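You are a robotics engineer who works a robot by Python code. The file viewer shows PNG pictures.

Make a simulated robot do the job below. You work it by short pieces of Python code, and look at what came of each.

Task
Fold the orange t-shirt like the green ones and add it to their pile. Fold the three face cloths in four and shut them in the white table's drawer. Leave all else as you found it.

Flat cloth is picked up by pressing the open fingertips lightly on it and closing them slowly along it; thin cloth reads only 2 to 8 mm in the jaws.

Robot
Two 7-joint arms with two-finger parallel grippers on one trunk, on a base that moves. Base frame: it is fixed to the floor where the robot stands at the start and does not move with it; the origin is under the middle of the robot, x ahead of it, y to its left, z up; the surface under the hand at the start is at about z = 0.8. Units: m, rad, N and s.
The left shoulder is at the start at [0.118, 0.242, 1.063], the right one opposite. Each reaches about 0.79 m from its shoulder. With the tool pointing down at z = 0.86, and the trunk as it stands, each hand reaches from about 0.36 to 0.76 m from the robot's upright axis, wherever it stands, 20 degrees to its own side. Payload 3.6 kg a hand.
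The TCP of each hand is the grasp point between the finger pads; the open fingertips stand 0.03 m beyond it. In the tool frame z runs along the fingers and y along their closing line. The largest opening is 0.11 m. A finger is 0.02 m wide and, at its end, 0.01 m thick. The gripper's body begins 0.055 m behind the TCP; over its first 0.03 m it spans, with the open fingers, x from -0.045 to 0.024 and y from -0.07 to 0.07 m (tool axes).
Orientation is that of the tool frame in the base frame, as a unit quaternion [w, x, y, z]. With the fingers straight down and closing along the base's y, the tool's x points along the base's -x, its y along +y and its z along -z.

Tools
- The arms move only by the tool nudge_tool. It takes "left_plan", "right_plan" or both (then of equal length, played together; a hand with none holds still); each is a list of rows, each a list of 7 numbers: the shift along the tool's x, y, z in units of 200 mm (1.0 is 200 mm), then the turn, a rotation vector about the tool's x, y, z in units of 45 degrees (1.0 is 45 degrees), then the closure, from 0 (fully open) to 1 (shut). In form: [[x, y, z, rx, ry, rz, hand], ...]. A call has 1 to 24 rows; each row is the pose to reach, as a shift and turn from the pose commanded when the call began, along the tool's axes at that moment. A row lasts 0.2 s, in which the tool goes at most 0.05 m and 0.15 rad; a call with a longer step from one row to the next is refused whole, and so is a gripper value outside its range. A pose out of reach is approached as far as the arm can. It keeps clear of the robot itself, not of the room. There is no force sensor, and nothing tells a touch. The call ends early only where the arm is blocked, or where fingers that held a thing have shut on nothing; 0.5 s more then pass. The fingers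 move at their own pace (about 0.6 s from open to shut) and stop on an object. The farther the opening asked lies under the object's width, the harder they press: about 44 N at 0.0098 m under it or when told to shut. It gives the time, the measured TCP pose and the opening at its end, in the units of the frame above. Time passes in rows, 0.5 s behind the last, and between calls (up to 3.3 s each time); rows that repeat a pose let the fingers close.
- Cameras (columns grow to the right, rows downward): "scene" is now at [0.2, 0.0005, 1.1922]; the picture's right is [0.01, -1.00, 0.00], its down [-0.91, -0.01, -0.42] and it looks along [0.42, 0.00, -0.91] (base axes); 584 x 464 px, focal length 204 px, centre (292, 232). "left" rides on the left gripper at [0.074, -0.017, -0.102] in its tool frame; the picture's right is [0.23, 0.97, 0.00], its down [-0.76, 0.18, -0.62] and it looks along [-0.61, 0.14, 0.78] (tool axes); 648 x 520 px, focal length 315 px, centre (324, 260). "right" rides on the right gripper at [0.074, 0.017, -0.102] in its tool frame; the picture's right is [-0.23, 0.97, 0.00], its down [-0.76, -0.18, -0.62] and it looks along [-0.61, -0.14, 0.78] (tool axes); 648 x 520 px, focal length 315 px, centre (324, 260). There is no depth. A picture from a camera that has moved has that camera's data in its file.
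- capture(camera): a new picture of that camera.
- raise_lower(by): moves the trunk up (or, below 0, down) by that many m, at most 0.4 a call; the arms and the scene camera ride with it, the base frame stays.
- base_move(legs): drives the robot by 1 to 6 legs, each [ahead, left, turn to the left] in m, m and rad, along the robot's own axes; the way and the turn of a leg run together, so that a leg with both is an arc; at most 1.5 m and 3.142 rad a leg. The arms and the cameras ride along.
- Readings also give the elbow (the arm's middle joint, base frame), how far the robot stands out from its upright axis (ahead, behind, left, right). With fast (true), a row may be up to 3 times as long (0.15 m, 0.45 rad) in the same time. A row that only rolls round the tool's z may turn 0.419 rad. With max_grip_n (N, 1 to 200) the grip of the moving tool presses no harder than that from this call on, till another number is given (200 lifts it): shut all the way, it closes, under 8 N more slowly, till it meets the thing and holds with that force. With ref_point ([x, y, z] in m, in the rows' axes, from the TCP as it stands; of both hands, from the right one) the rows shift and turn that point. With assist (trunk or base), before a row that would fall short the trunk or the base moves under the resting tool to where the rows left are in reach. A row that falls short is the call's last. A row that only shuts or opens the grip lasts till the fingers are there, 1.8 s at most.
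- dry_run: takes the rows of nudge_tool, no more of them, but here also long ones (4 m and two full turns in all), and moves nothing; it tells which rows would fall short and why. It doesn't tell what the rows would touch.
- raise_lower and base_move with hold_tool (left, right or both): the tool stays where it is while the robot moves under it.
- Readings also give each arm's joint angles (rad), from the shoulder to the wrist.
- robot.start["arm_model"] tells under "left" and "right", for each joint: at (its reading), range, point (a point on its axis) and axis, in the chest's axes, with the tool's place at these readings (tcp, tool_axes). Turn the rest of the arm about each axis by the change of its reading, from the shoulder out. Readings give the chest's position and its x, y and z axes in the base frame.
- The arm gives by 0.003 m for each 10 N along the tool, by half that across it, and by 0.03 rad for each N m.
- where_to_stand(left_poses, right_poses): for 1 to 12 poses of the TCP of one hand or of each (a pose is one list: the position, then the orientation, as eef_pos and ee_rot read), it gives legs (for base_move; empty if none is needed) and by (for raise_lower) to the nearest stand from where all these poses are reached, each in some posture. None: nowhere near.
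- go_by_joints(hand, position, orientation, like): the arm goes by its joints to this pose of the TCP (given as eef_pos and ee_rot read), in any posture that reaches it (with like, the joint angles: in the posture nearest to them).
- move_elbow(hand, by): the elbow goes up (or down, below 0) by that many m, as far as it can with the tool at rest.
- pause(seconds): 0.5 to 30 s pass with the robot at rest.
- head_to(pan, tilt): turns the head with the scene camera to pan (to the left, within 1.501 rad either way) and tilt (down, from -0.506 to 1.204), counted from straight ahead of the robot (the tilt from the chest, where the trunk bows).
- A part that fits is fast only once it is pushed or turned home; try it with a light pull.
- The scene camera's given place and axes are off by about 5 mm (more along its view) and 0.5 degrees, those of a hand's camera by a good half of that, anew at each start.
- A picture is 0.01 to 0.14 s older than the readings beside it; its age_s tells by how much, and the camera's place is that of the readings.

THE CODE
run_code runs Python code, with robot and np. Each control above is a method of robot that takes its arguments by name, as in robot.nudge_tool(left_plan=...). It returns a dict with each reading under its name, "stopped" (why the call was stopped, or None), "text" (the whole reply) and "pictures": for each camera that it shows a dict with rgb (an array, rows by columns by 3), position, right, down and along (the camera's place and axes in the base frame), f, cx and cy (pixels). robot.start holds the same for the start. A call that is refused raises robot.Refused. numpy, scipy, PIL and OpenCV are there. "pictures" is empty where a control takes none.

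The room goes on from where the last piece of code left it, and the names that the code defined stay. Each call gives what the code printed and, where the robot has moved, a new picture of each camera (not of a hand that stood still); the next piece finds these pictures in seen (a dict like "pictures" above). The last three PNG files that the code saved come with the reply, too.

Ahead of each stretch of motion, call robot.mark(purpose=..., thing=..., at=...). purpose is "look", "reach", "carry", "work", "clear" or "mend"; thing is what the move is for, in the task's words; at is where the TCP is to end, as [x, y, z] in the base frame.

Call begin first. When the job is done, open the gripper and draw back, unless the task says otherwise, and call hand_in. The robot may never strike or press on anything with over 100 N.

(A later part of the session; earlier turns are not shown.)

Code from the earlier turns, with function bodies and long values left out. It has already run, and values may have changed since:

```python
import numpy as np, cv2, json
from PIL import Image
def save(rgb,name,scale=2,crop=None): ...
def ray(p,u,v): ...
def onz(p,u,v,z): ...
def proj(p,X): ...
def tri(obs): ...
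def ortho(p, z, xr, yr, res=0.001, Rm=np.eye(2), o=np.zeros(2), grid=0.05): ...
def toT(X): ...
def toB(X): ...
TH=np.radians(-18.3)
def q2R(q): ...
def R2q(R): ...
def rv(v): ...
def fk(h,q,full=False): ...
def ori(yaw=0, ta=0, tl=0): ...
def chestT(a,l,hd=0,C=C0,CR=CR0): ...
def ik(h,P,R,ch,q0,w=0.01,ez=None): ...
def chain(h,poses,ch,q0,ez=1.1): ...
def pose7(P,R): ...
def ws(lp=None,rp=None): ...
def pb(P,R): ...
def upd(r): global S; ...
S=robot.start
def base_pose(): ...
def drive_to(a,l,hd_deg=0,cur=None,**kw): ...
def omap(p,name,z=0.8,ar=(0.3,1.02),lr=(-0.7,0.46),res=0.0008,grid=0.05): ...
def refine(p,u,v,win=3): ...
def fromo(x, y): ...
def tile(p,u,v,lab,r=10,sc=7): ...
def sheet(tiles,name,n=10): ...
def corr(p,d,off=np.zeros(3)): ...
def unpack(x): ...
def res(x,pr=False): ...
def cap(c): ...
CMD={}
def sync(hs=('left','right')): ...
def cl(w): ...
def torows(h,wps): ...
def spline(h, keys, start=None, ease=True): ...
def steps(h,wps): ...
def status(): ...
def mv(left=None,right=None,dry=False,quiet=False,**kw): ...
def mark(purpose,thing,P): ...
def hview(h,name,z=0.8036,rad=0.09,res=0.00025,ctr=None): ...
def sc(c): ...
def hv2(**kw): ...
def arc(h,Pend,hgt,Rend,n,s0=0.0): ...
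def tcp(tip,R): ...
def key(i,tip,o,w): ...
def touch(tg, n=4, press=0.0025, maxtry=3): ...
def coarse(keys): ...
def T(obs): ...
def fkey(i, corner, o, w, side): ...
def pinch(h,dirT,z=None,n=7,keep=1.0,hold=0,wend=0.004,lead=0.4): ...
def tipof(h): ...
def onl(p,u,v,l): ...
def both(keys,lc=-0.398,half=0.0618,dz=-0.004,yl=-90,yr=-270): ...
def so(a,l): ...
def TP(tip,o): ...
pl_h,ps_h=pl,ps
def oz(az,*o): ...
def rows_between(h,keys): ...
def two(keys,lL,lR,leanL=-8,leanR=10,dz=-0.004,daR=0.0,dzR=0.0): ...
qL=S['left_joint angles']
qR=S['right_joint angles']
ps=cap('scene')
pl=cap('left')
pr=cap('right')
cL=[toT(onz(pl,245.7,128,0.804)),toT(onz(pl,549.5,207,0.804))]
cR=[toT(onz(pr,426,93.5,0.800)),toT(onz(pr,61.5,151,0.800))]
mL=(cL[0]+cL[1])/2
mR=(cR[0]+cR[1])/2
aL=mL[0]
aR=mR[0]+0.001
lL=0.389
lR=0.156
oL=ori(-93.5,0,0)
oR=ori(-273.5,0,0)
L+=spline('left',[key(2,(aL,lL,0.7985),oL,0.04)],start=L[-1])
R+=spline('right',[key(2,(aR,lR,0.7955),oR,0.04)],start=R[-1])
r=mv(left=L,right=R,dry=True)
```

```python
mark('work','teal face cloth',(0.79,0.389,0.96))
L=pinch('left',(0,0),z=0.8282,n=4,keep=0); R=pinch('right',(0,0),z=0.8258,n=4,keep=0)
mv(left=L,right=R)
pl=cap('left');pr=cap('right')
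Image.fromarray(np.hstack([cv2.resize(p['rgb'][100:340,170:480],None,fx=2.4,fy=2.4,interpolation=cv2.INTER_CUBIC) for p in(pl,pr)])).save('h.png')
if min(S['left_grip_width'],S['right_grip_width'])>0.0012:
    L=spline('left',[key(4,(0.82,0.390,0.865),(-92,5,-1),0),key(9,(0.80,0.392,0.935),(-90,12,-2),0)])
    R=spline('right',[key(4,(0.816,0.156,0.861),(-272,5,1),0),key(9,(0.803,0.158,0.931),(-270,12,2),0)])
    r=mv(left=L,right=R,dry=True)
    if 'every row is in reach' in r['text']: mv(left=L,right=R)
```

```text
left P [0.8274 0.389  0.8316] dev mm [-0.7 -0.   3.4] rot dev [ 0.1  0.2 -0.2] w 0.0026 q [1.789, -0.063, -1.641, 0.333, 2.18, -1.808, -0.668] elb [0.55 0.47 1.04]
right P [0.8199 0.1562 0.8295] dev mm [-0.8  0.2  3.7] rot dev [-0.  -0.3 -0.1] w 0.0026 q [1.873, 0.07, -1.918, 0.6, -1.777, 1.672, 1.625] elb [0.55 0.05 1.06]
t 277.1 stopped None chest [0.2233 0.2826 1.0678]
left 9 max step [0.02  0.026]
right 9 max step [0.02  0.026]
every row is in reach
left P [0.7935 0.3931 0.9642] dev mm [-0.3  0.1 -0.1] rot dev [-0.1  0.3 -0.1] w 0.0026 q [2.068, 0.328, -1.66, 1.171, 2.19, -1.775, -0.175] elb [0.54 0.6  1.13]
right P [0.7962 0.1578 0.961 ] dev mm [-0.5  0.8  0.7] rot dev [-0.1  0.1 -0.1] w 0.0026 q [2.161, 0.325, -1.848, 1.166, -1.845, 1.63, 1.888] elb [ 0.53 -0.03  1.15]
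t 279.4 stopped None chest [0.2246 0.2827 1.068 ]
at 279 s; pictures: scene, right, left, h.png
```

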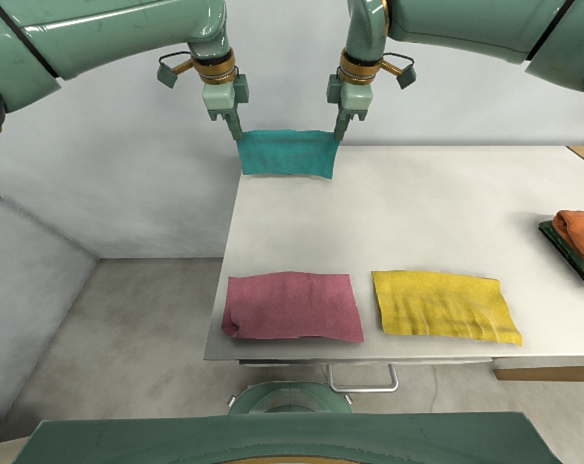

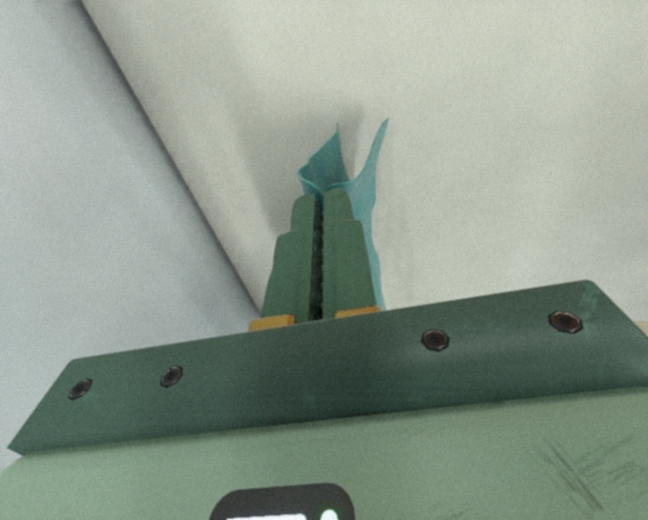

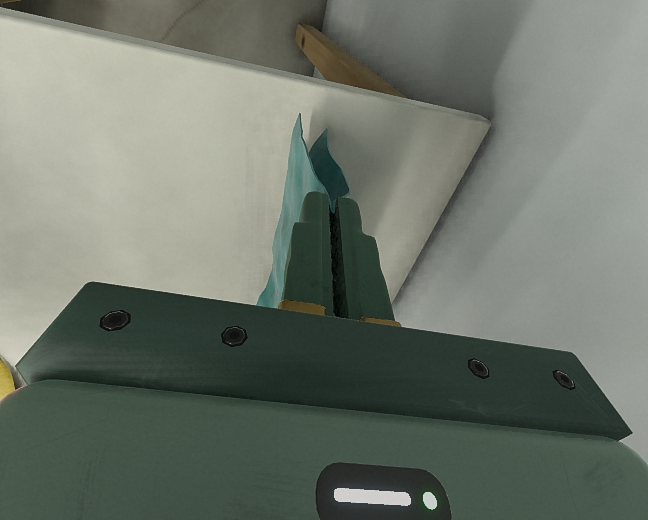

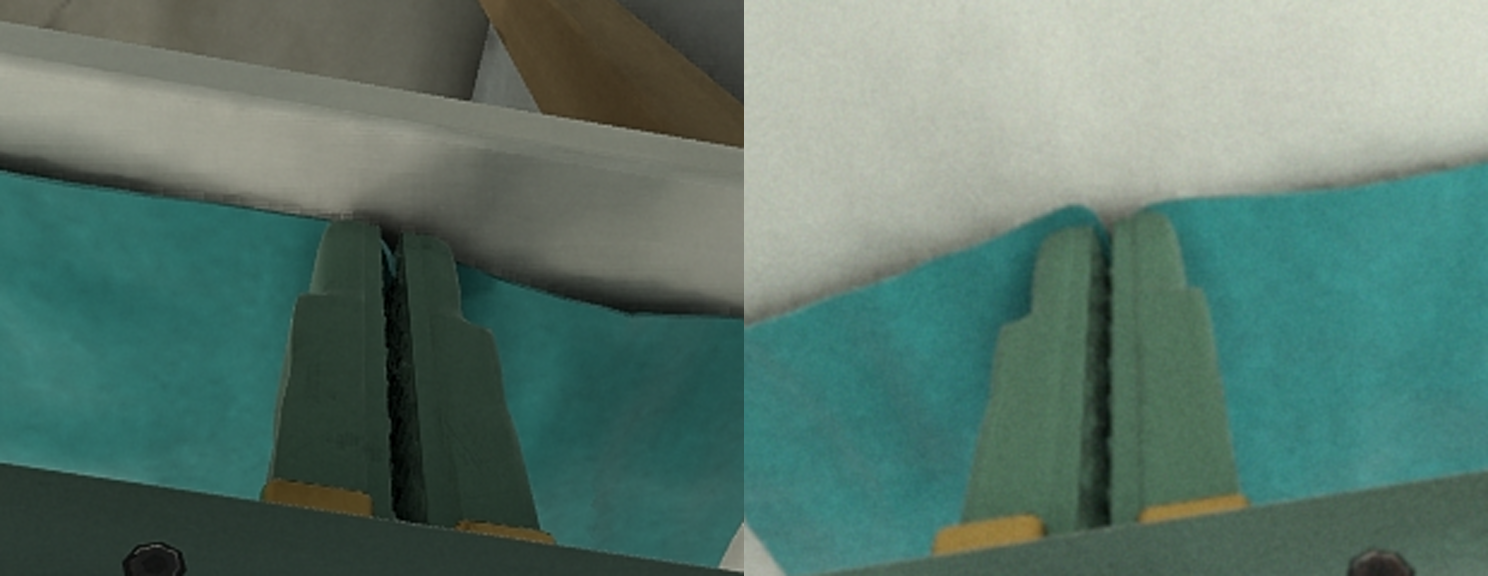

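```python
mark('carry','teal face cloth',(0.69,0.265,0.96))
drive_to(0.02,0.155,0); sync()
tl,tr=tipof('left'),tipof('right');print(tl,tr)
mark('work','teal face cloth',(0.535,0.265,0.84))
a0=tl[0]
L,R=two([(3,a0-0.004,0.906,14,0),(6,a0-0.045,0.893,19,0),(10,0.595,0.852,27,0),(14,0.553,0.813,33,0)],tl[1],tr[1],leanL=-2,leanR=2,daR=0.003)
r=mv(left=L,right=R,dry=True)
if 'every row is in reach' in r['text']:
    mv(left=L,right=R)
    ps=cap('scene');omap(ps,'m.png',z=0.804,ar=(0.32,0.72),lr=(-0.2,0.45),res=0.0006)
```

```text
stopped None pos [0.0207 0.1536 0.    ] hd 0.05348769548684463
[0.6917 0.2665 0.9353] [0.6962 0.0328 0.9316]
left 14 max step [0.018 0.035]
right 14 max step [0.018 0.035]
every row is in reach
left P [0.5367 0.2669 0.8384] dev mm [ 0.1 -0.5  0.3] rot dev [-0.1 -0.   0. ] w 0.0026 q [1.922, 0.609, -1.881, 2.189, 1.339, -1.588, 0.635] elb [0.41 0.55 1.07]
right P [0.54   0.0325 0.8341] dev mm [ 0.3  0.7 -0. ] rot dev [ 0.2  0.1 -0.3] w 0.0023 q [2.03, 0.6, -2.018, 2.189, -2.686, 1.464, 2.941] elb [ 0.41 -0.24  1.1 ]
t 284.9 stopped None chest [0.1176 0.1544 1.0674]
at 285 s; pictures: scene, right, left, m.png
```

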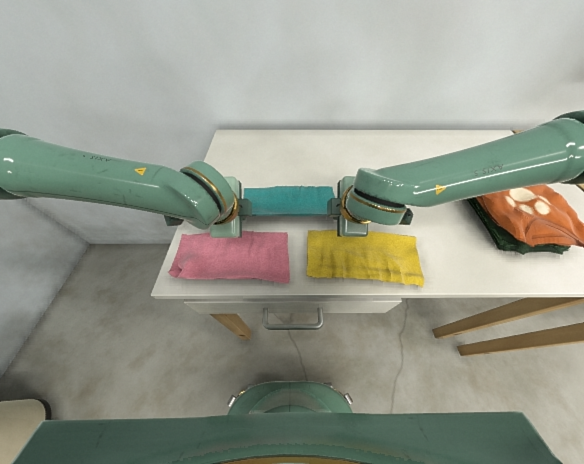

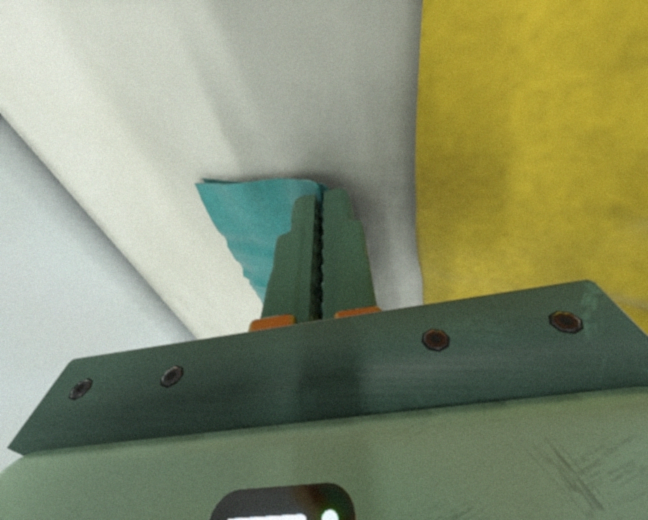

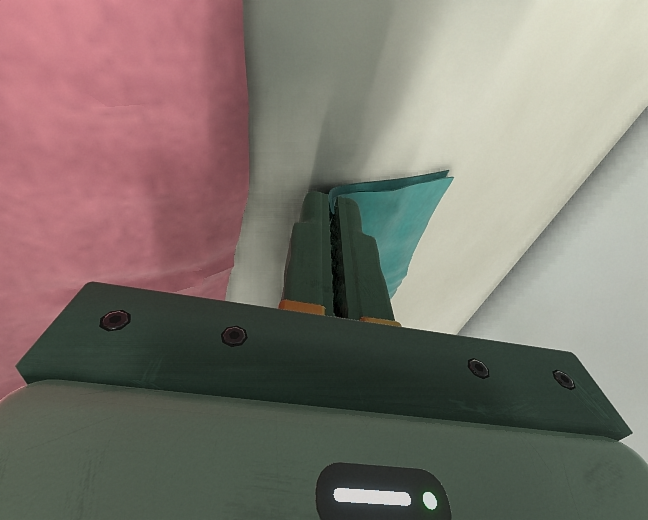

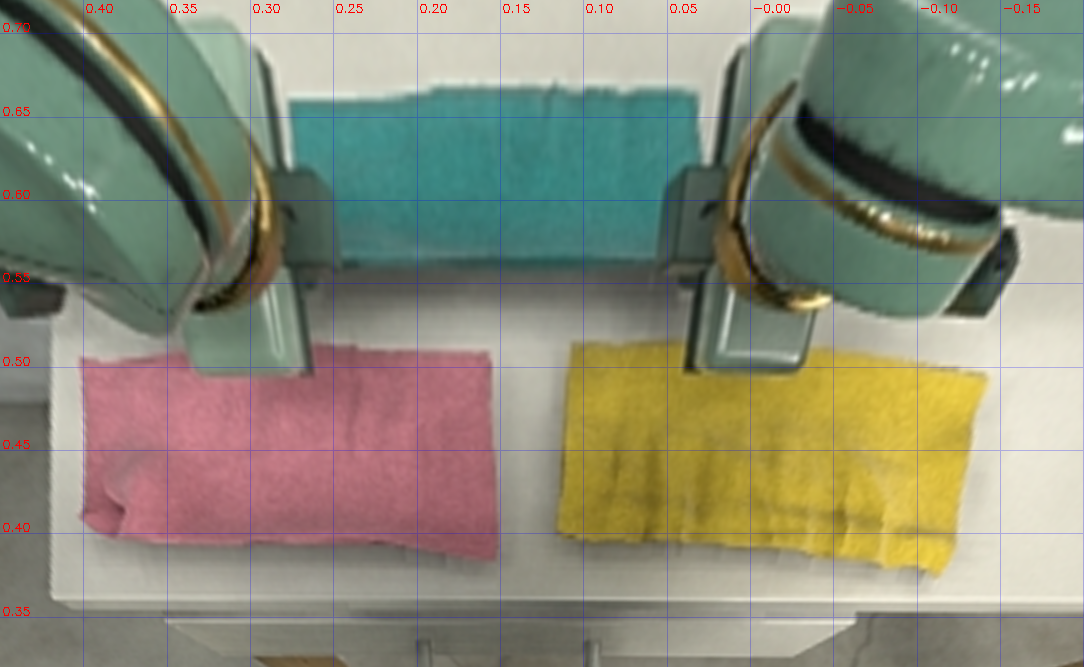

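```python
qL=np.array(S['left_joint angles']);qR=np.array(S['right_joint angles'])
ch=chestT(0,0)
def tst(h,tip,o,q0,ez=None):
    R=ori(*o) if not isinstance(o,np.ndarray) else o
    q,ep,er,el=ik(h,tcp(tip,R),R,ch,q0,ez=ez)
    print(h,tip,o if not isinstance(o,np.ndarray) else '',np.round(q,2),'err %.3f %.1f'%(ep,er),np.round(el,2)); return q
print('handle, left')
for lat in(0.0,0.145):
  for ta in(35,50):
    q=qL
    for d in(0.5,0.42,0.35,0.29): q=tst('left',(d,lat,0.72),(-90,ta,0),q,1.0)
print('lay')
for ta in(15,30):
    q=qR;q2=qL
    for d in(0.52,0.46,0.40,0.36):
        q=tst('right',(d,-0.052,0.70),(-270,ta,8),q,1.05); q2=tst('left',(d,0.052,0.70),(-90,ta,-8),q2,1.05)
```

```text
handle, left
left (0.5, 0.0, 0.72) (-90, 35, 0) [ 1.68  0.17 -1.96  1.94  1.21 -1.77  0.96] err 0.000 0.0 [0.42 0.27 1.  ]
left (0.42, 0.0, 0.72) (-90, 35, 0) [ 1.69  0.07 -2.05  2.14  1.32 -1.99  1.32] err 0.000 0.0 [0.42 0.24 1.  ]
left (0.35, 0.0, 0.72) (-90, 35, 0) [ 1.69 -0.09 -2.14  2.26  1.48 -2.18  1.69] err 0.000 0.0 [0.42 0.19 1.  ]
left (0.29, 0.0, 0.72) (-90, 35, 0) [ 1.69 -0.3  -2.2   2.32  1.66 -2.31  2.03] err 0.000 0.0 [0.4  0.13 1.  ]
left (0.5, 0.0, 0.72) (-90, 50, 0) [ 1.68  0.07 -2.14  1.97  1.05 -1.97  1.28] err 0.000 0.0 [0.42 0.24 1.  ]
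left (0.42, 0.0, 0.72) (-90, 50, 0) [ 1.7  -0.09 -2.24  2.13  1.31 -2.27  1.71] err 0.000 0.0 [0.42 0.19 1.  ]
left (0.35, 0.0, 0.72) (-90, 50, 0) [ 1.71 -0.32 -2.33  2.21  1.63 -2.49  2.15] err 0.000 0.0 [0.4  0.12 1.  ]
left (0.29, 0.0, 0.72) (-90, 50, 0) [ 1.58 -0.37 -2.33  2.26  1.93 -2.83  2.5 ] err 0.007 3.0 [0.39 0.11 0.97]
left (0.5, 0.145, 0.72) (-90, 35, 0) [ 1.65  0.68 -1.98  2.23  0.97 -1.63  0.74] err 0.000 0.0 [0.37 0.42 1.  ]
left (0.42, 0.145, 0.72) (-90, 35, 0) [ 1.66  0.63 -2.14  2.45  0.97 -1.89  1.09] err 0.000 0.0 [0.38 0.41 1.  ]
left (0.35, 0.145, 0.72) (-90, 35, 0) [ 1.68  0.31 -2.35  2.48  1.18 -2.18  1.62] err 0.027 4.0 [0.41 0.32 0.99]
left (0.29, 0.145, 0.72) (-90, 35, 0) [ 1.62 -0.11 -2.54  2.48  1.6  -2.53  2.34] err 0.038 7.8 [0.41 0.19 0.97]
left (0.5, 0.145, 0.72) (-90, 50, 0) [ 1.66  0.59 -2.2   2.26  0.68 -1.82  1.08] err 0.000 0.0 [0.38 0.4  1.  ]
left (0.42, 0.145, 0.72) (-90, 50, 0) [ 1.67  0.45 -2.4   2.45  0.85 -2.22  1.53] err 0.000 0.0 [0.4  0.36 0.99]
left (0.35, 0.145, 0.72) (-90, 50, 0) [ 1.27  0.49 -2.27  2.48  1.02 -2.83  1.78] err 0.013 2.3 [0.35 0.37 0.89]
left (0.29, 0.145, 0.72) (-90, 50, 0) [ 0.74  0.6  -2.04  2.48  0.5  -2.83  1.37] err 0.016 3.8 [0.23 0.4  0.81]
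lay
right (0.52, -0.052, 0.7) (-270, 15, 8) [ 1.83  0.38 -2.06  1.84 -2.34  1.13  2.92] err 0.000 0.0 [ 0.42 -0.33  1.04]
left (0.52, 0.052, 0.7) (-90, 15, -8) [ 1.83  0.39 -2.05  1.84  1.41 -1.14  0.39] err 0.000 0.0 [0.42 0.34 1.04]
right (0.46, -0.052, 0.7) (-270, 15, 8) [ 1.7   0.45 -1.95  2.05 -2.59  1.37  2.97] err 0.000 0.0 [ 0.41 -0.35  1.01]
left (0.46, 0.052, 0.7) (-90, 15, -8) [ 1.85  0.39 -2.11  2.05  1.3  -1.2   0.65] err 0.000 0.0 [0.42 0.34 1.05]
right (0.4, -0.052, 0.7) (-270, 15, 8) [ 1.54  0.48 -1.86  2.24 -2.83  1.62  2.97] err 0.000 0.1 [ 0.39 -0.36  0.97]
left (0.4, 0.052, 0.7) (-90, 15, -8) [ 1.86  0.35 -2.17  2.24  1.21 -1.31  0.93] err 0.000 0.0 [0.42 0.32 1.05]
right (0.36, -0.052, 0.7) (-270, 15, 8) [ 1.51  0.47 -1.85  2.31 -2.83  1.69  2.97] err 0.006 3.8 [ 0.39 -0.36  0.96]
left (0.36, 0.052, 0.7) (-90, 15, -8) [ 1.86  0.28 -2.22  2.34  1.17 -1.38  1.12] err 0.000 0.0 [0.42 0.31 1.05]
right (0.52, -0.052, 0.7) (-270, 30, 8) [ 1.66  0.44 -1.93  1.96 -2.83  1.38  2.97] err 0.004 2.7 [ 0.4  -0.35  1.  ]
left (0.52, 0.052, 0.7) (-90, 30, -8) [ 1.83  0.35 -2.16  1.99  1.01 -1.25  0.81] err 0.000 0.0 [0.42 0.33 1.04]
right (0.46, -0.052, 0.7) (-270, 30, 8) [ 1.65  0.46 -1.93  2.11 -2.83  1.49  2.97] err 0.011 7.7 [ 0.4  -0.35  1.  ]
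left (0.46, 0.052, 0.7) (-90, 30, -8) [ 1.86  0.3  -2.24  2.17  0.97 -1.4   1.08] err 0.000 0.0 [0.42 0.31 1.05]
right (0.4, -0.052, 0.7) (-270, 30, 8) [ 1.63  0.45 -1.92  2.24 -2.83  1.61  2.97] err 0.019 12.7 [ 0.4  -0.35  0.99]
left (0.4, 0.052, 0.7) (-90, 30, -8) [ 1.86  0.19 -2.32  2.32  0.99 -1.58  1.37] err 0.000 0.0 [0.43 0.28 1.05]
right (0.36, -0.052, 0.7) (-270, 30, 8) [ 1.61  0.43 -1.92  2.31 -2.83  1.69  2.97] err 0.025 16.2 [ 0.4  -0.35  0.98]
left (0.36, 0.052, 0.7) (-90, 30, -8) [ 1.87  0.07 -2.38  2.4   1.03 -1.71  1.6 ] err 0.000 0.0 [0.43 0.24 1.05]
at 285 s; pictures: none, as the robot has not moved
```

```python
for d in(0.76,0.82,0.88):
    L=spline('left',[key(12,(0.02+d,0.25,0.81),(-90,0,0),0.0)])
    print(d);r=mv(left=L,dry=True)
print({k:S[k] for k in S if 'chest' in k or 'trunk' in k})
print(robot.start['text'][:3000])
```

```text
0.76
left 12 max step [0.027 0.048]
left hand would fall short: row 10, 11, 12 (row 10: the arm is stretched; short by 0.012 m and 0.017 rad; the last pose is in reach with the trunk moved by -0.15 m; with assist the robot looks for a place from which the rows are in reach)
0.82
left 12 max step [0.033 0.048]
left hand would fall short: row 9, 10, 11, 12 (row 9: the arm is stretched; short by 0.028 m and 0.052 rad; no clear posture reaches the last pose from here; it does with the base 0.2 m ahead and 0.0 to the left; with assist the robot looks for a place from which the rows are in reach)
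0.88
left 12 max step [0.04  0.048]
left hand would fall short: row 8, 9, 10, 11, 12 (row 8: the arm is stretched; short by 0.035 m and 0.035 rad; no clear posture reaches the last pose from here; it does with the base 0.2 m ahead and 0.0 to the left and the trunk moved by -0.15; with assist the robot looks for a place from which the rows are in reach)
{'trunk travel left (down, up)': [-0.181, 0.582], 'chest position': [0.1601, 0.1097, 1.0674], 'chest axes': [[0.9132, -0.3008, -0.2748], [0.3129, 0.9498, 0.0001], [0.261, -0.086, 0.9615]]}
time: 0.0
left_eef_pos: [0.4447, 0.1811, 0.945]
left_ee_rot: [-0.002, 0.0, 1.0, -0.002]
left_grip_width: 0.1099
left_joint angles: [1.974, 0.827, -1.463, 2.14, 2.464, -2.084, 2.035]
left_elbow: [0.348, 0.452, 1.0953]
right_eef_pos: [0.4561, -0.2412, 0.8908]
right_ee_rot: [0.0, -0.003, 1.0, 0.0]
right_grip_width: 0.1099
right_joint angles: [2.107, 0.997, -1.813, 2.147, -2.018, 1.778, -2.571]
right_elbow: [0.3061, -0.4881, 1.106]
trunk travel left (down, up): [-0.181, 0.582]
robot x, y, heading: [-0.0006, -0.004, 0.005]
stands out: [0.51, 0.27, 0.52, 0.56]
chest position: [0.0992, -0.0, 1.0681]
chest axes: [[0.9617, 0.0, -0.2742], [0.0, 1.0, 0.0], [0.2742, 0.0, 0.9617]]
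head pan, tilt: [0.009, 1.133]
at 285 s; pictures: scene
```

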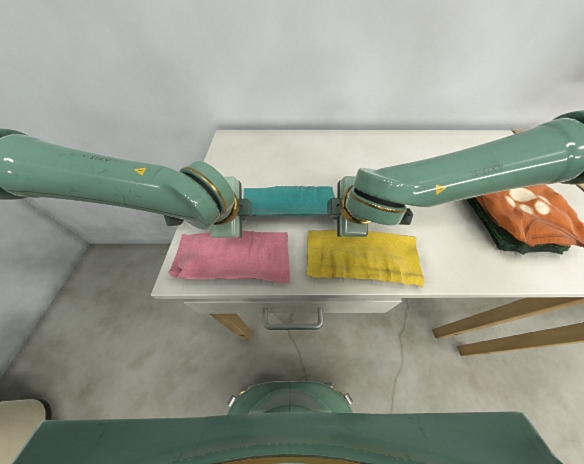

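```python
tl,tr=tipof('left'),tipof('right')
mark('clear','teal face cloth',(0.49,0.21,0.90))
L=spline('left',[key(2,(0.551,tl[1],0.816),(-90,30,-2),0.016),key(5,(0.531,tl[1],0.826),(-90,25,-2),0.02),key(8,(0.52,tl[1]-0.01,0.865),(-90,26,-2),0.028),key(12,(0.50,0.19,0.875),(-90,33,0),0.034)])
R=spline('right',[key(2,(0.554,tr[1],0.812),(-270,30,2),0.016),key(5,(0.534,tr[1],0.822),(-270,22,2),0.02),key(8,(0.53,tr[1]-0.01,0.865),(-266,14,2),0.028),key(12,(0.56,-0.03,0.90),(-245,2,0),0.04)])
r=mv(left=L,right=R,dry=True)
if 'every row is in reach' in r['text']:
    mv(left=L,right=R)
    ps=cap('scene');omap(ps,'m.png',z=0.804,ar=(0.32,0.72),lr=(-0.2,0.45),res=0.0006)
    mark('reach','drawer',(0.28,0.17,0.90))
    drive_to(-0.185,0.13,0); sync(); status()
    pl=cap('left');save(pl['rgb'],'l.png',2)
```

```text
left 12 max step [0.023 0.032]
right 12 max step [0.023 0.106]
every row is in reach
left P [0.4836 0.1901 0.901 ] dev mm [-0.1  0.1  0.8] rot dev [0.1 0.2 0.1] w 0.0337 q [2.162, 0.295, -1.854, 2.218, 1.689, -1.742, 0.951] elb [0.43 0.46 1.15]
right P [ 0.5586 -0.0291  0.9307] dev mm [-0.4  0.9  0.7] rot dev [0.4 0.1 0.2] w 0.0399 q [2.262, 0.672, -1.941, 1.78, -1.801, 1.662, 1.66] elb [ 0.38 -0.26  1.16]
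t 287.8 stopped None chest [0.1172 0.1545 1.0682]
stopped None pos [-0.1798  0.1313  0.    ] hd -0.13313698408654412
left P [0.2837 0.1654 0.9004] dev mm [0. 0. 0.] rot dev [0. 0. 0.] w 0.0337 q [2.159, 0.297, -1.854, 2.218, 1.688, -1.74, 0.948] elb [0.23 0.44 1.15]
right P [ 0.358  -0.0537  0.9303] dev mm [0. 0. 0.] rot dev [0. 0. 0.] w 0.0399 q [2.262, 0.672, -1.941, 1.78, -1.803, 1.66, 1.663] elb [ 0.18 -0.28  1.16]
t 289.9 stopped None chest [-0.083   0.1313  1.0682]
at 290 s; pictures: scene, right, left, m.png, l.png
```

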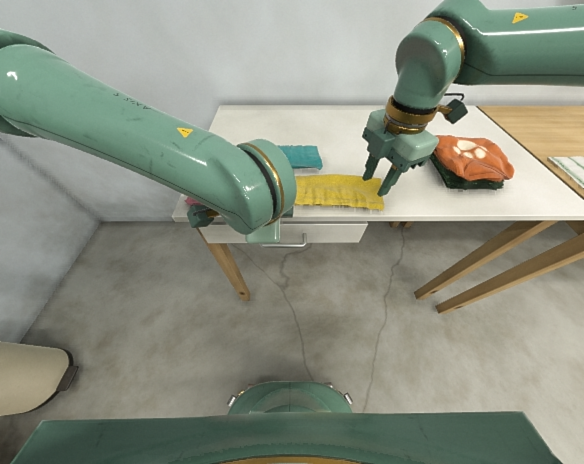

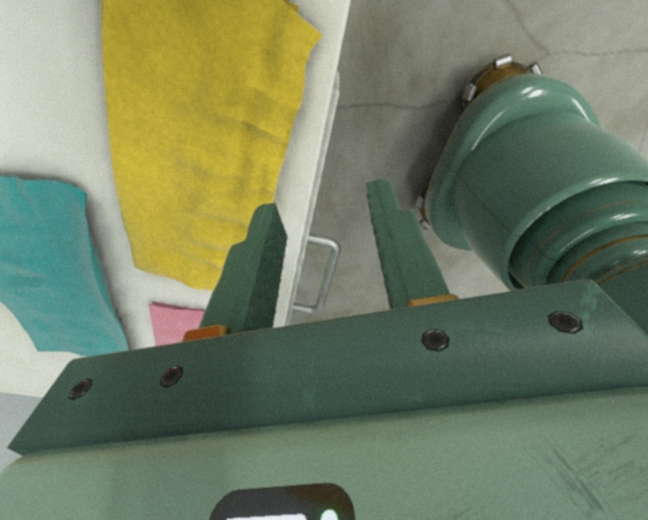

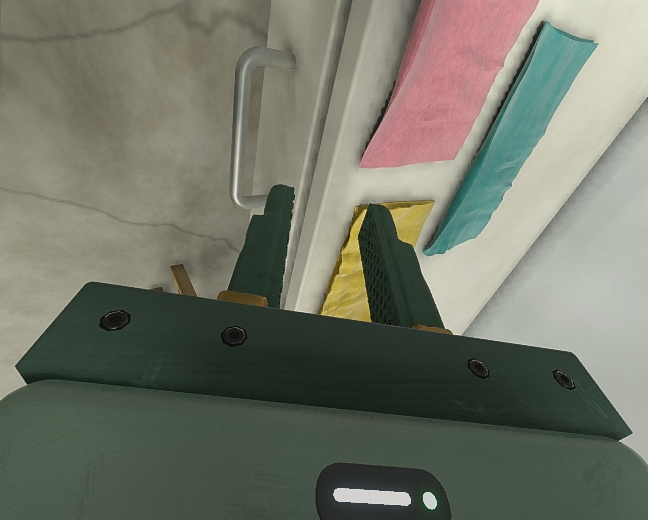

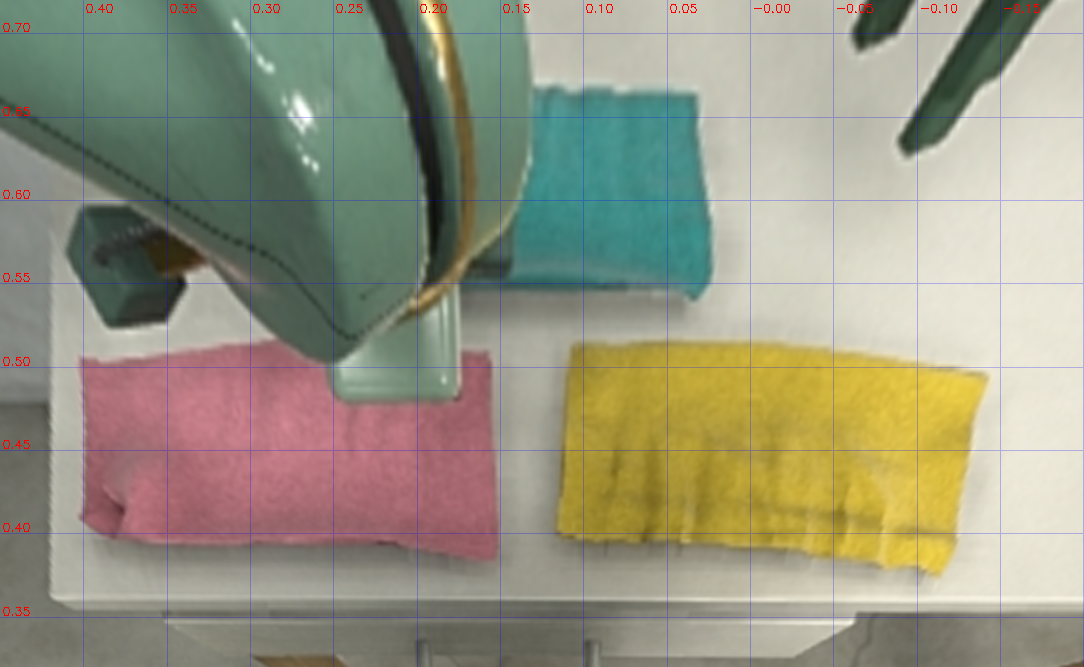

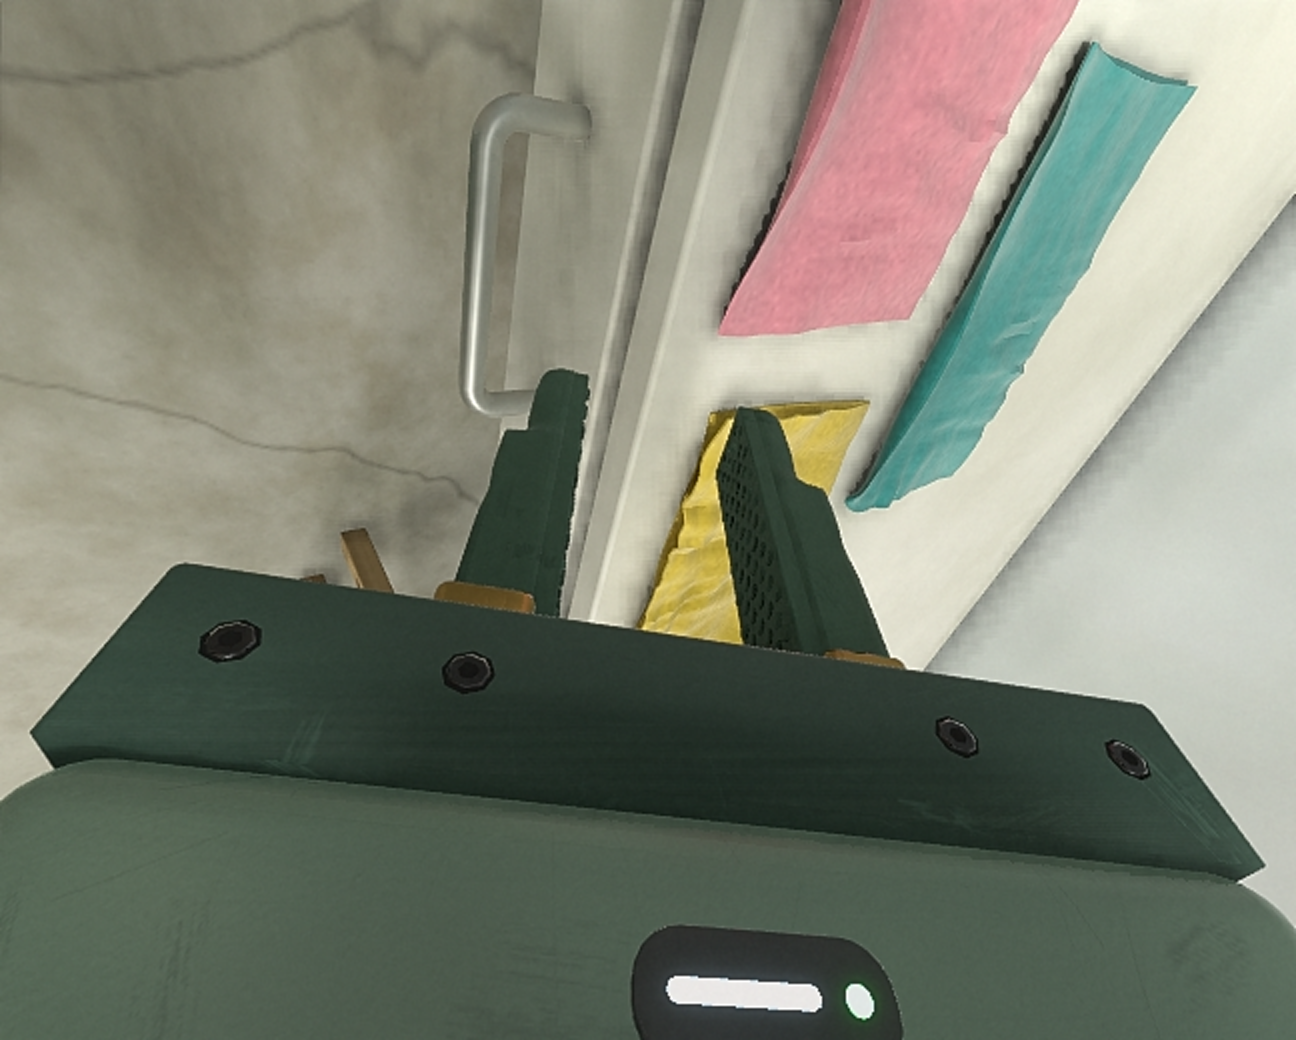

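```python
pr=cap('right');ps=cap('scene')
b1=T([(pl,246,62),(pr,314,306)]); b2=T([(pl,238,199),(pr,336,245)]); f1=T([(pl,293,61),(pr,293,306.5)])
print(b1,b2,f1)
print(T([(pl,246,62),(pl_h,320,114)]),T([(pl,238,199),(pl_h,234,167)]))
for z in(0.725,0.73,0.735): print(z,toT(onz(pl,240,130,z)),toT(onz(pr,326,277,z)))
# trunk
for z in (0.5,0.6,0.73): print(z,toT(onz(pr,530,272,z))-toT(list(S['robot x, y, heading'][:2])+[0]),toT(onz(pr,565,272,z))-toT(list(S['robot x, y, heading'][:2])+[0]))
```

```text
(array([0.3266, 0.1978, 0.7201]), [array([ 4.9, -1.3]), array([ 2.5, -0.9])]) (array([0.3229, 0.0859, 0.7254]), [array([ 1.6, -0.6]), array([ 1.3, -0.3])]) (array([0.3587, 0.203 , 0.7253]), [array([ 0.1, -0. ]), array([ 0., -0.])])
(array([0.3249, 0.1975, 0.716 ]), [array([ 0.4, -2.5]), array([-1.5,  0.7])]) (array([0.3165, 0.0932, 0.7373]), [array([ 0.3, -0.5]), array([-0.5,  0. ])])
0.725 [0.3194 0.149  0.725 ] [0.3253 0.1389 0.725 ]
0.73 [0.3173 0.1508 0.73  ] [0.326  0.1345 0.73  ]
0.735 [0.3152 0.1525 0.735 ] [0.3268 0.1302 0.735 ]
0.5 [0.0506 0.0875 0.5   ] [-0.0194  0.0706  0.5   ]
0.6 [0.1455 0.0223 0.6   ] [0.0888 0.0087 0.6   ]
0.73 [ 0.2689 -0.0624  0.73  ] [ 0.2294 -0.0719  0.73  ]
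at 290 s; pictures: none, as the robot has not moved
```

```python
mark('reach','drawer',(0.312,0.144,0.739))
o=(-90,38,0);d=ori(*o)[:,2];bar=np.array([0.322,0.144,0.726])
L=spline('left',[key(4,(0.293,0.15,0.795),(-90,36,0),0.031),key(6,bar-0.025*d,o,0.03),key(9,bar+0.013*d,o,0.03)])
r=mv(left=L,dry=True)
if 'every row is in reach' in r['text']:
    mv(left=L)
    pl=cap('left');pr=cap('right');save(pl['rgb'],'l.png',2);save(pr['rgb'],'r.png',5,(250,200,410,330))
```

```text
left 9 max step [0.028 0.017]
every row is in reach
left P [0.311  0.144  0.7394] dev mm [-0.5  0.   0. ] rot dev [0.2 0.3 0.1] w 0.0307 q [1.796, 0.138, -2.114, 1.946, 1.159, -1.646, 1.037] elb [0.25 0.39 1.03]
right P [ 0.3577 -0.0538  0.9305] dev mm [-0.3 -0.1  0.2] rot dev [0. 0. 0.] w 0.0399 q [2.262, 0.672, -1.941, 1.78, -1.803, 1.66, 1.663] elb [ 0.18 -0.28  1.16]
t 292.1 stopped None chest [-0.0834  0.1312  1.0683]
at 292 s; pictures: scene, left, l.png, r.png
```

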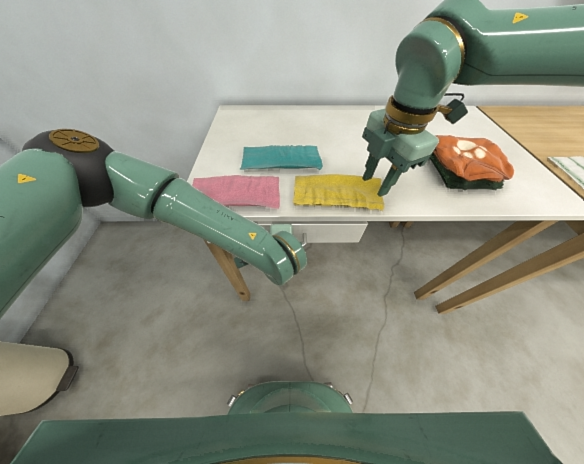

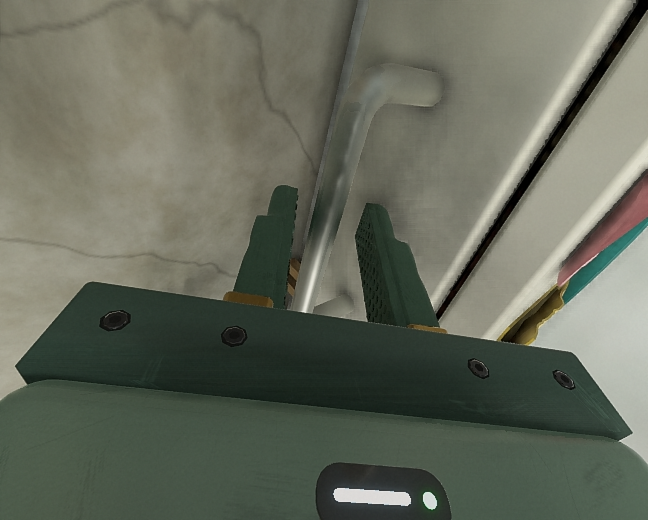

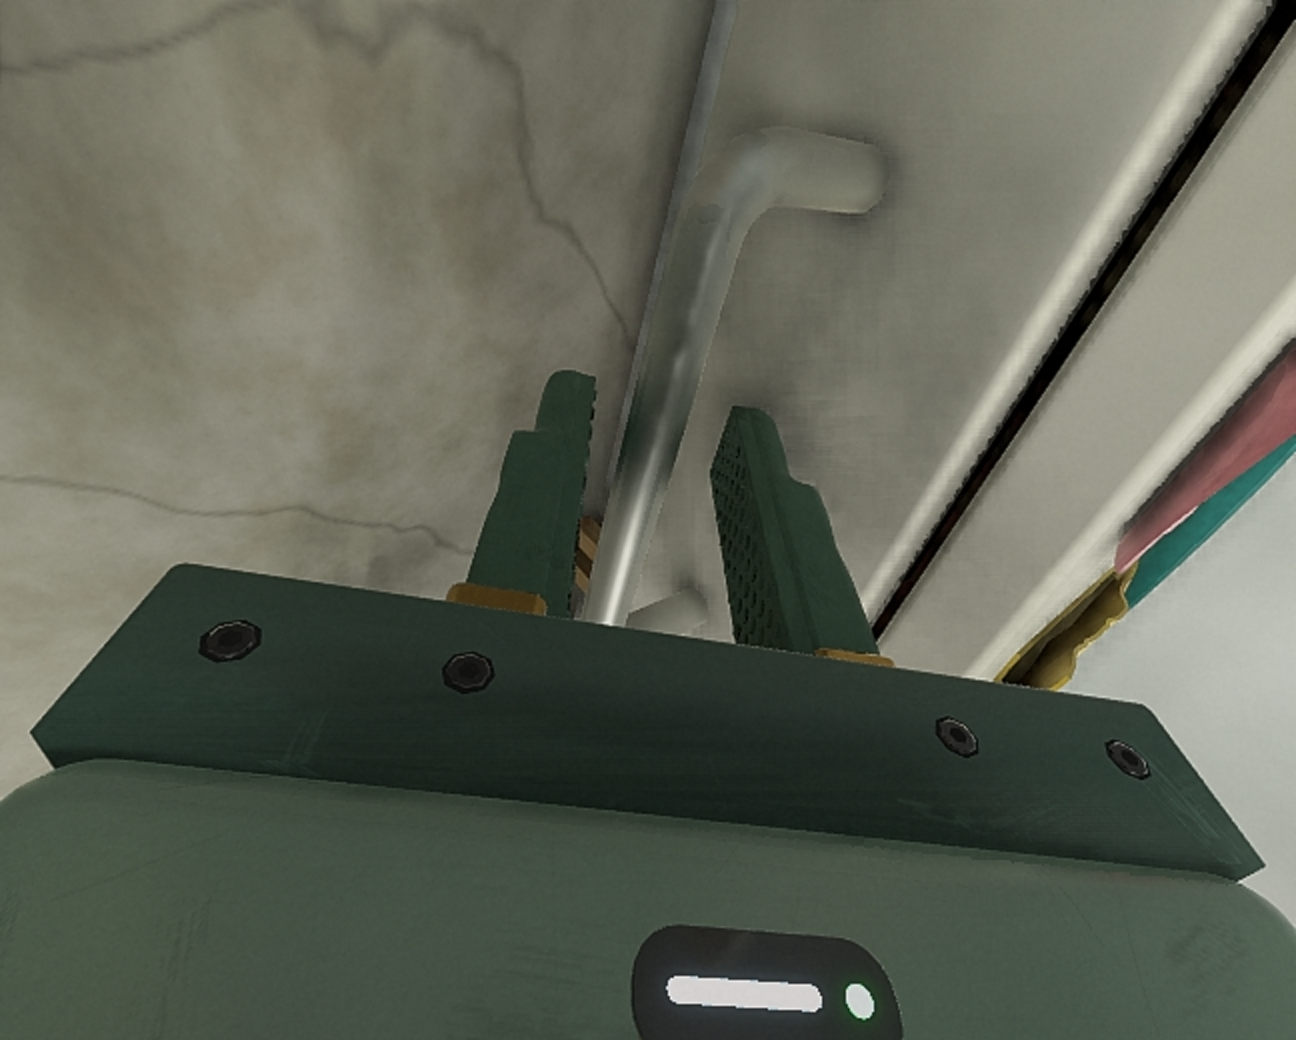

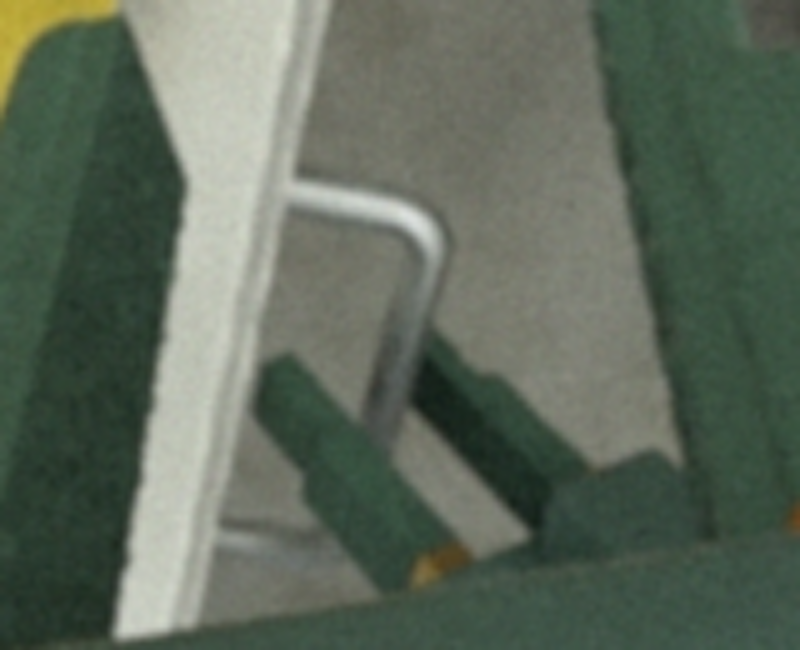

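```python
mark('work','drawer',(0.10,0.144,0.739))
Rh=CMD['left'][1];t0=tipof('left')-0.002*Rh[:,1]*np.sign(Rh[0,1])
L=spline('left',[key(3,t0,Rh,0.0)]);L+=[L[-1]]
L+=spline('left',[key(5,t0-[0.05,0,0],Rh,0.0)],start=L[-1])
full=L+spline('left',[key(10,t0-[0.21,0,0],Rh,0.0)],start=L[-1])
r=mv(left=full,dry=True)
mv(left=L)
dev=toT(S['left_eef_pos'])-CMD['left'][0]
if S['stopped'] is None and abs(dev[0])<0.006 and S['left_grip_width']>0.005 and 'every row is in reach' in r['text']:
    mv(left=spline('left',[key(11,t0-[0.21,0,0],Rh,0.0)]))
ps=cap('scene');save(ps['rgb'],'s.png',3,(120,130,480,400))
```

```text
left 19 max step [0.021 0.   ]
left hand would fall short: row 13, 14, 15, 16, 17, 18, 19 (row 13: the arm would meet the robot's body; short by 0.007 m and 0.0 rad; the last pose is in reach with the trunk moved by 0.15 m; with assist the robot looks for a place from which the rows are in reach)
left P [0.2661 0.1448 0.7381] dev mm [ 6.1  0.8 -0.1] rot dev [ 0.1 -0.6  0.3] w 0.0116 q [1.772, 0.099, -2.138, 2.068, 1.196, -1.819, 1.241] elb [0.25 0.38 1.02]
right P [ 0.3585 -0.0535  0.9298] dev mm [ 0.6  0.2 -0.5] rot dev [ 0.   0.1 -0.1] w 0.0399 q [2.262, 0.672, -1.941, 1.78, -1.803, 1.66, 1.663] elb [ 0.18 -0.28  1.16]
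t 294.7 stopped None chest [-0.0824  0.1316  1.0682]
at 295 s; pictures: scene, left, s.png
```

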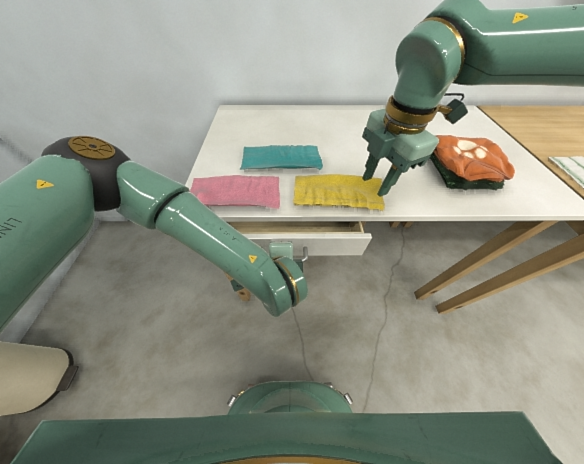

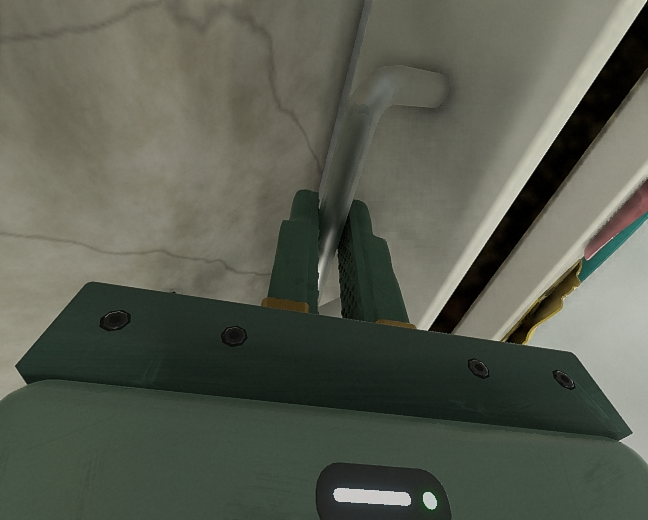

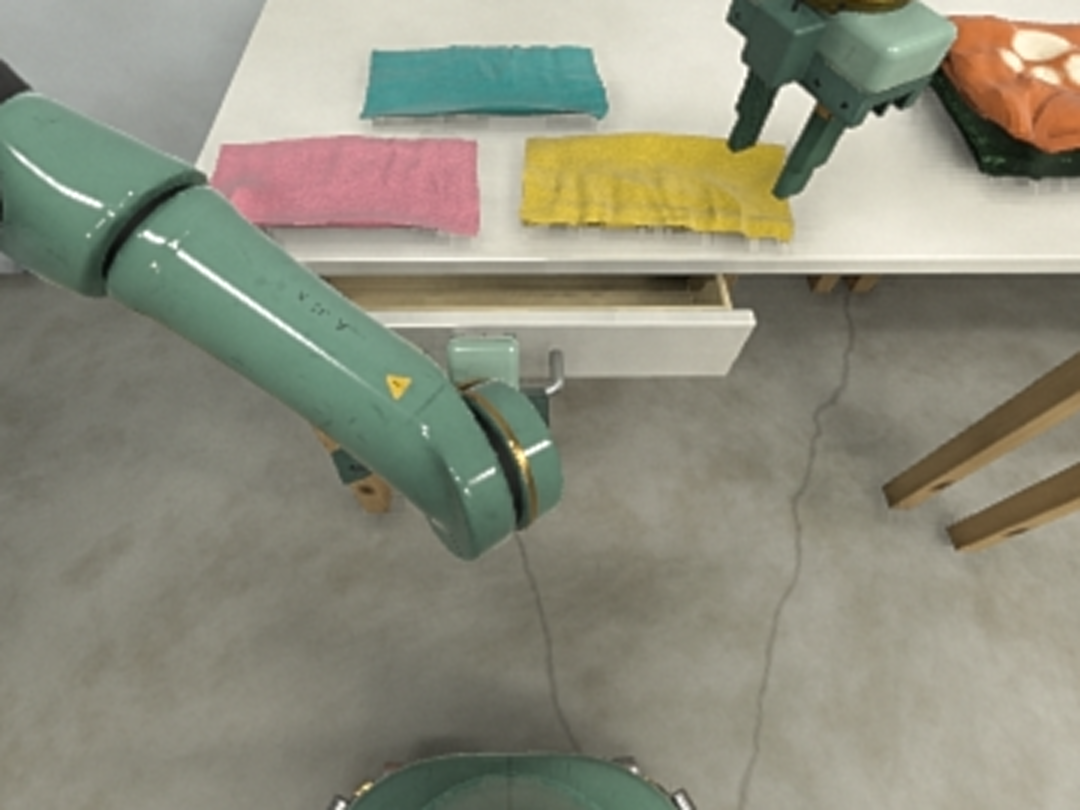

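```python
barnow=tipof('left')-0.013*CMD['left'][1][:,2];print(barnow)
def pull(a_end,ta_end,n):
    out=[]
    for i in range(1,n+1):
        u=i/n;s=0.5*u+0.5*(3*u*u-2*u**3)
        R=ori(-90,38+(ta_end-38)*s,0);b=barnow+np.array([(a_end-barnow[0])*s,0,0])
        out.append((b+0.013*R[:,2]-0.03*R[:,2],R,1.0))
    return out
for ae,te in[(0.11,15),(0.11,8),(0.12,12)]:
    print(ae,te);r=mv(left=pull(ae,te,11),dry=True)
```

```text
[0.2704 0.144  0.7248]
0.11 15
left 11 max step [0.018 0.046]
left hand would fall short: row 6, 7, 8, 9, 10, 11 (row 6: the arm would meet the robot's body; short by 0.003 m and 0.0 rad; the last pose is in reach with the trunk moved by 0.1 m; with assist the robot looks for a place from which the rows are in reach)
0.11 8
left 11 max step [0.017 0.059]
left hand would fall short: row 8, 9, 10, 11 (row 8: the arm would meet the robot's body; short by 0.008 m and 0.035 rad; the last pose is in reach with the trunk moved by 0.05 m; with assist the robot looks for a place from which the rows are in reach)
0.12 12
left 11 max step [0.016 0.051]
left hand would fall short: row 8, 9, 10, 11 (row 8: the arm would meet the robot's body; short by 0.013 m and 0.035 rad; the last pose is in reach with the trunk moved by 0.05 m; with assist the robot looks for a place from which the rows are in reach)
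at 295 s; pictures: scene
```

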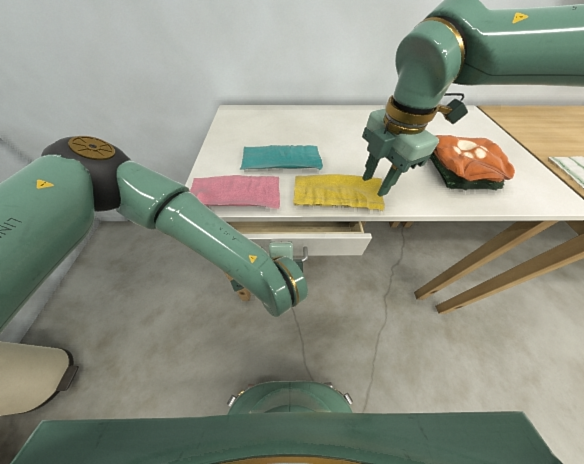

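```python
mark('work','drawer',(0.10,0.144,0.739))
before=toT(S['left_eef_pos'])
r=upd(robot.base_move(legs=[[-0.105,0.0,0.0]]));print(r['stopped'],toT(list(r['robot x, y, heading'][:2])+[0]),np.degrees(base_pose()-TH))
sync(); status(); print(before, S['left_grip_width'])
Rh=ori(-90,38,0);t1=tipof('left')
L=spline('left',[key(6,(t1[0]-0.06,t1[1],0.7146),Rh,0.0)])
r=mv(left=L,dry=True)
if 'every row is in reach' in r['text'] and S['left_grip_width']>0.006: mv(left=L)
ps=cap('scene');save(ps['rgb'],'s.png',3,(120,110,480,380))
```

```text
None [-0.2854  0.1296  0.    ] -0.20561050170384207
left P [0.1582 0.1454 0.738 ] dev mm [0. 0. 0.] rot dev [0. 0. 0.] w 0.0116 q [1.772, 0.099, -2.14, 2.079, 1.199, -1.82, 1.248] elb [0.14 0.38 1.02]
right P [ 0.2536 -0.0536  0.9304] dev mm [0. 0. 0.] rot dev [0. 0. 0.] w 0.0399 q [2.262, 0.672, -1.941, 1.78, -1.803, 1.66, 1.663] elb [ 0.07 -0.28  1.16]
t 296.1 stopped None chest [-0.1871  0.1321  1.0681]
[0.2661 0.1448 0.7381] 0.0116
left 6 max step [0.013 0.001]
every row is in reach
left P [0.1025 0.1463 0.7393] dev mm [4.2 0.8 1.1] rot dev [-0.1 -0.5  0.4] w 0.0116 q [0.325, 0.07, -1.031, 2.206, 0.281, -2.217, 0.068] elb [-0.14  0.37  0.75]
right P [ 0.2542 -0.0543  0.9299] dev mm [ 0.6 -0.8 -0.5] rot dev [0.  0.1 0. ] w 0.0399 q [2.262, 0.672, -1.941, 1.78, -1.803, 1.66, 1.663] elb [ 0.07 -0.28  1.16]
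t 299.5 stopped None chest [-0.1866  0.1315  1.068 ]
at 300 s; pictures: scene, right, left, s.png
```

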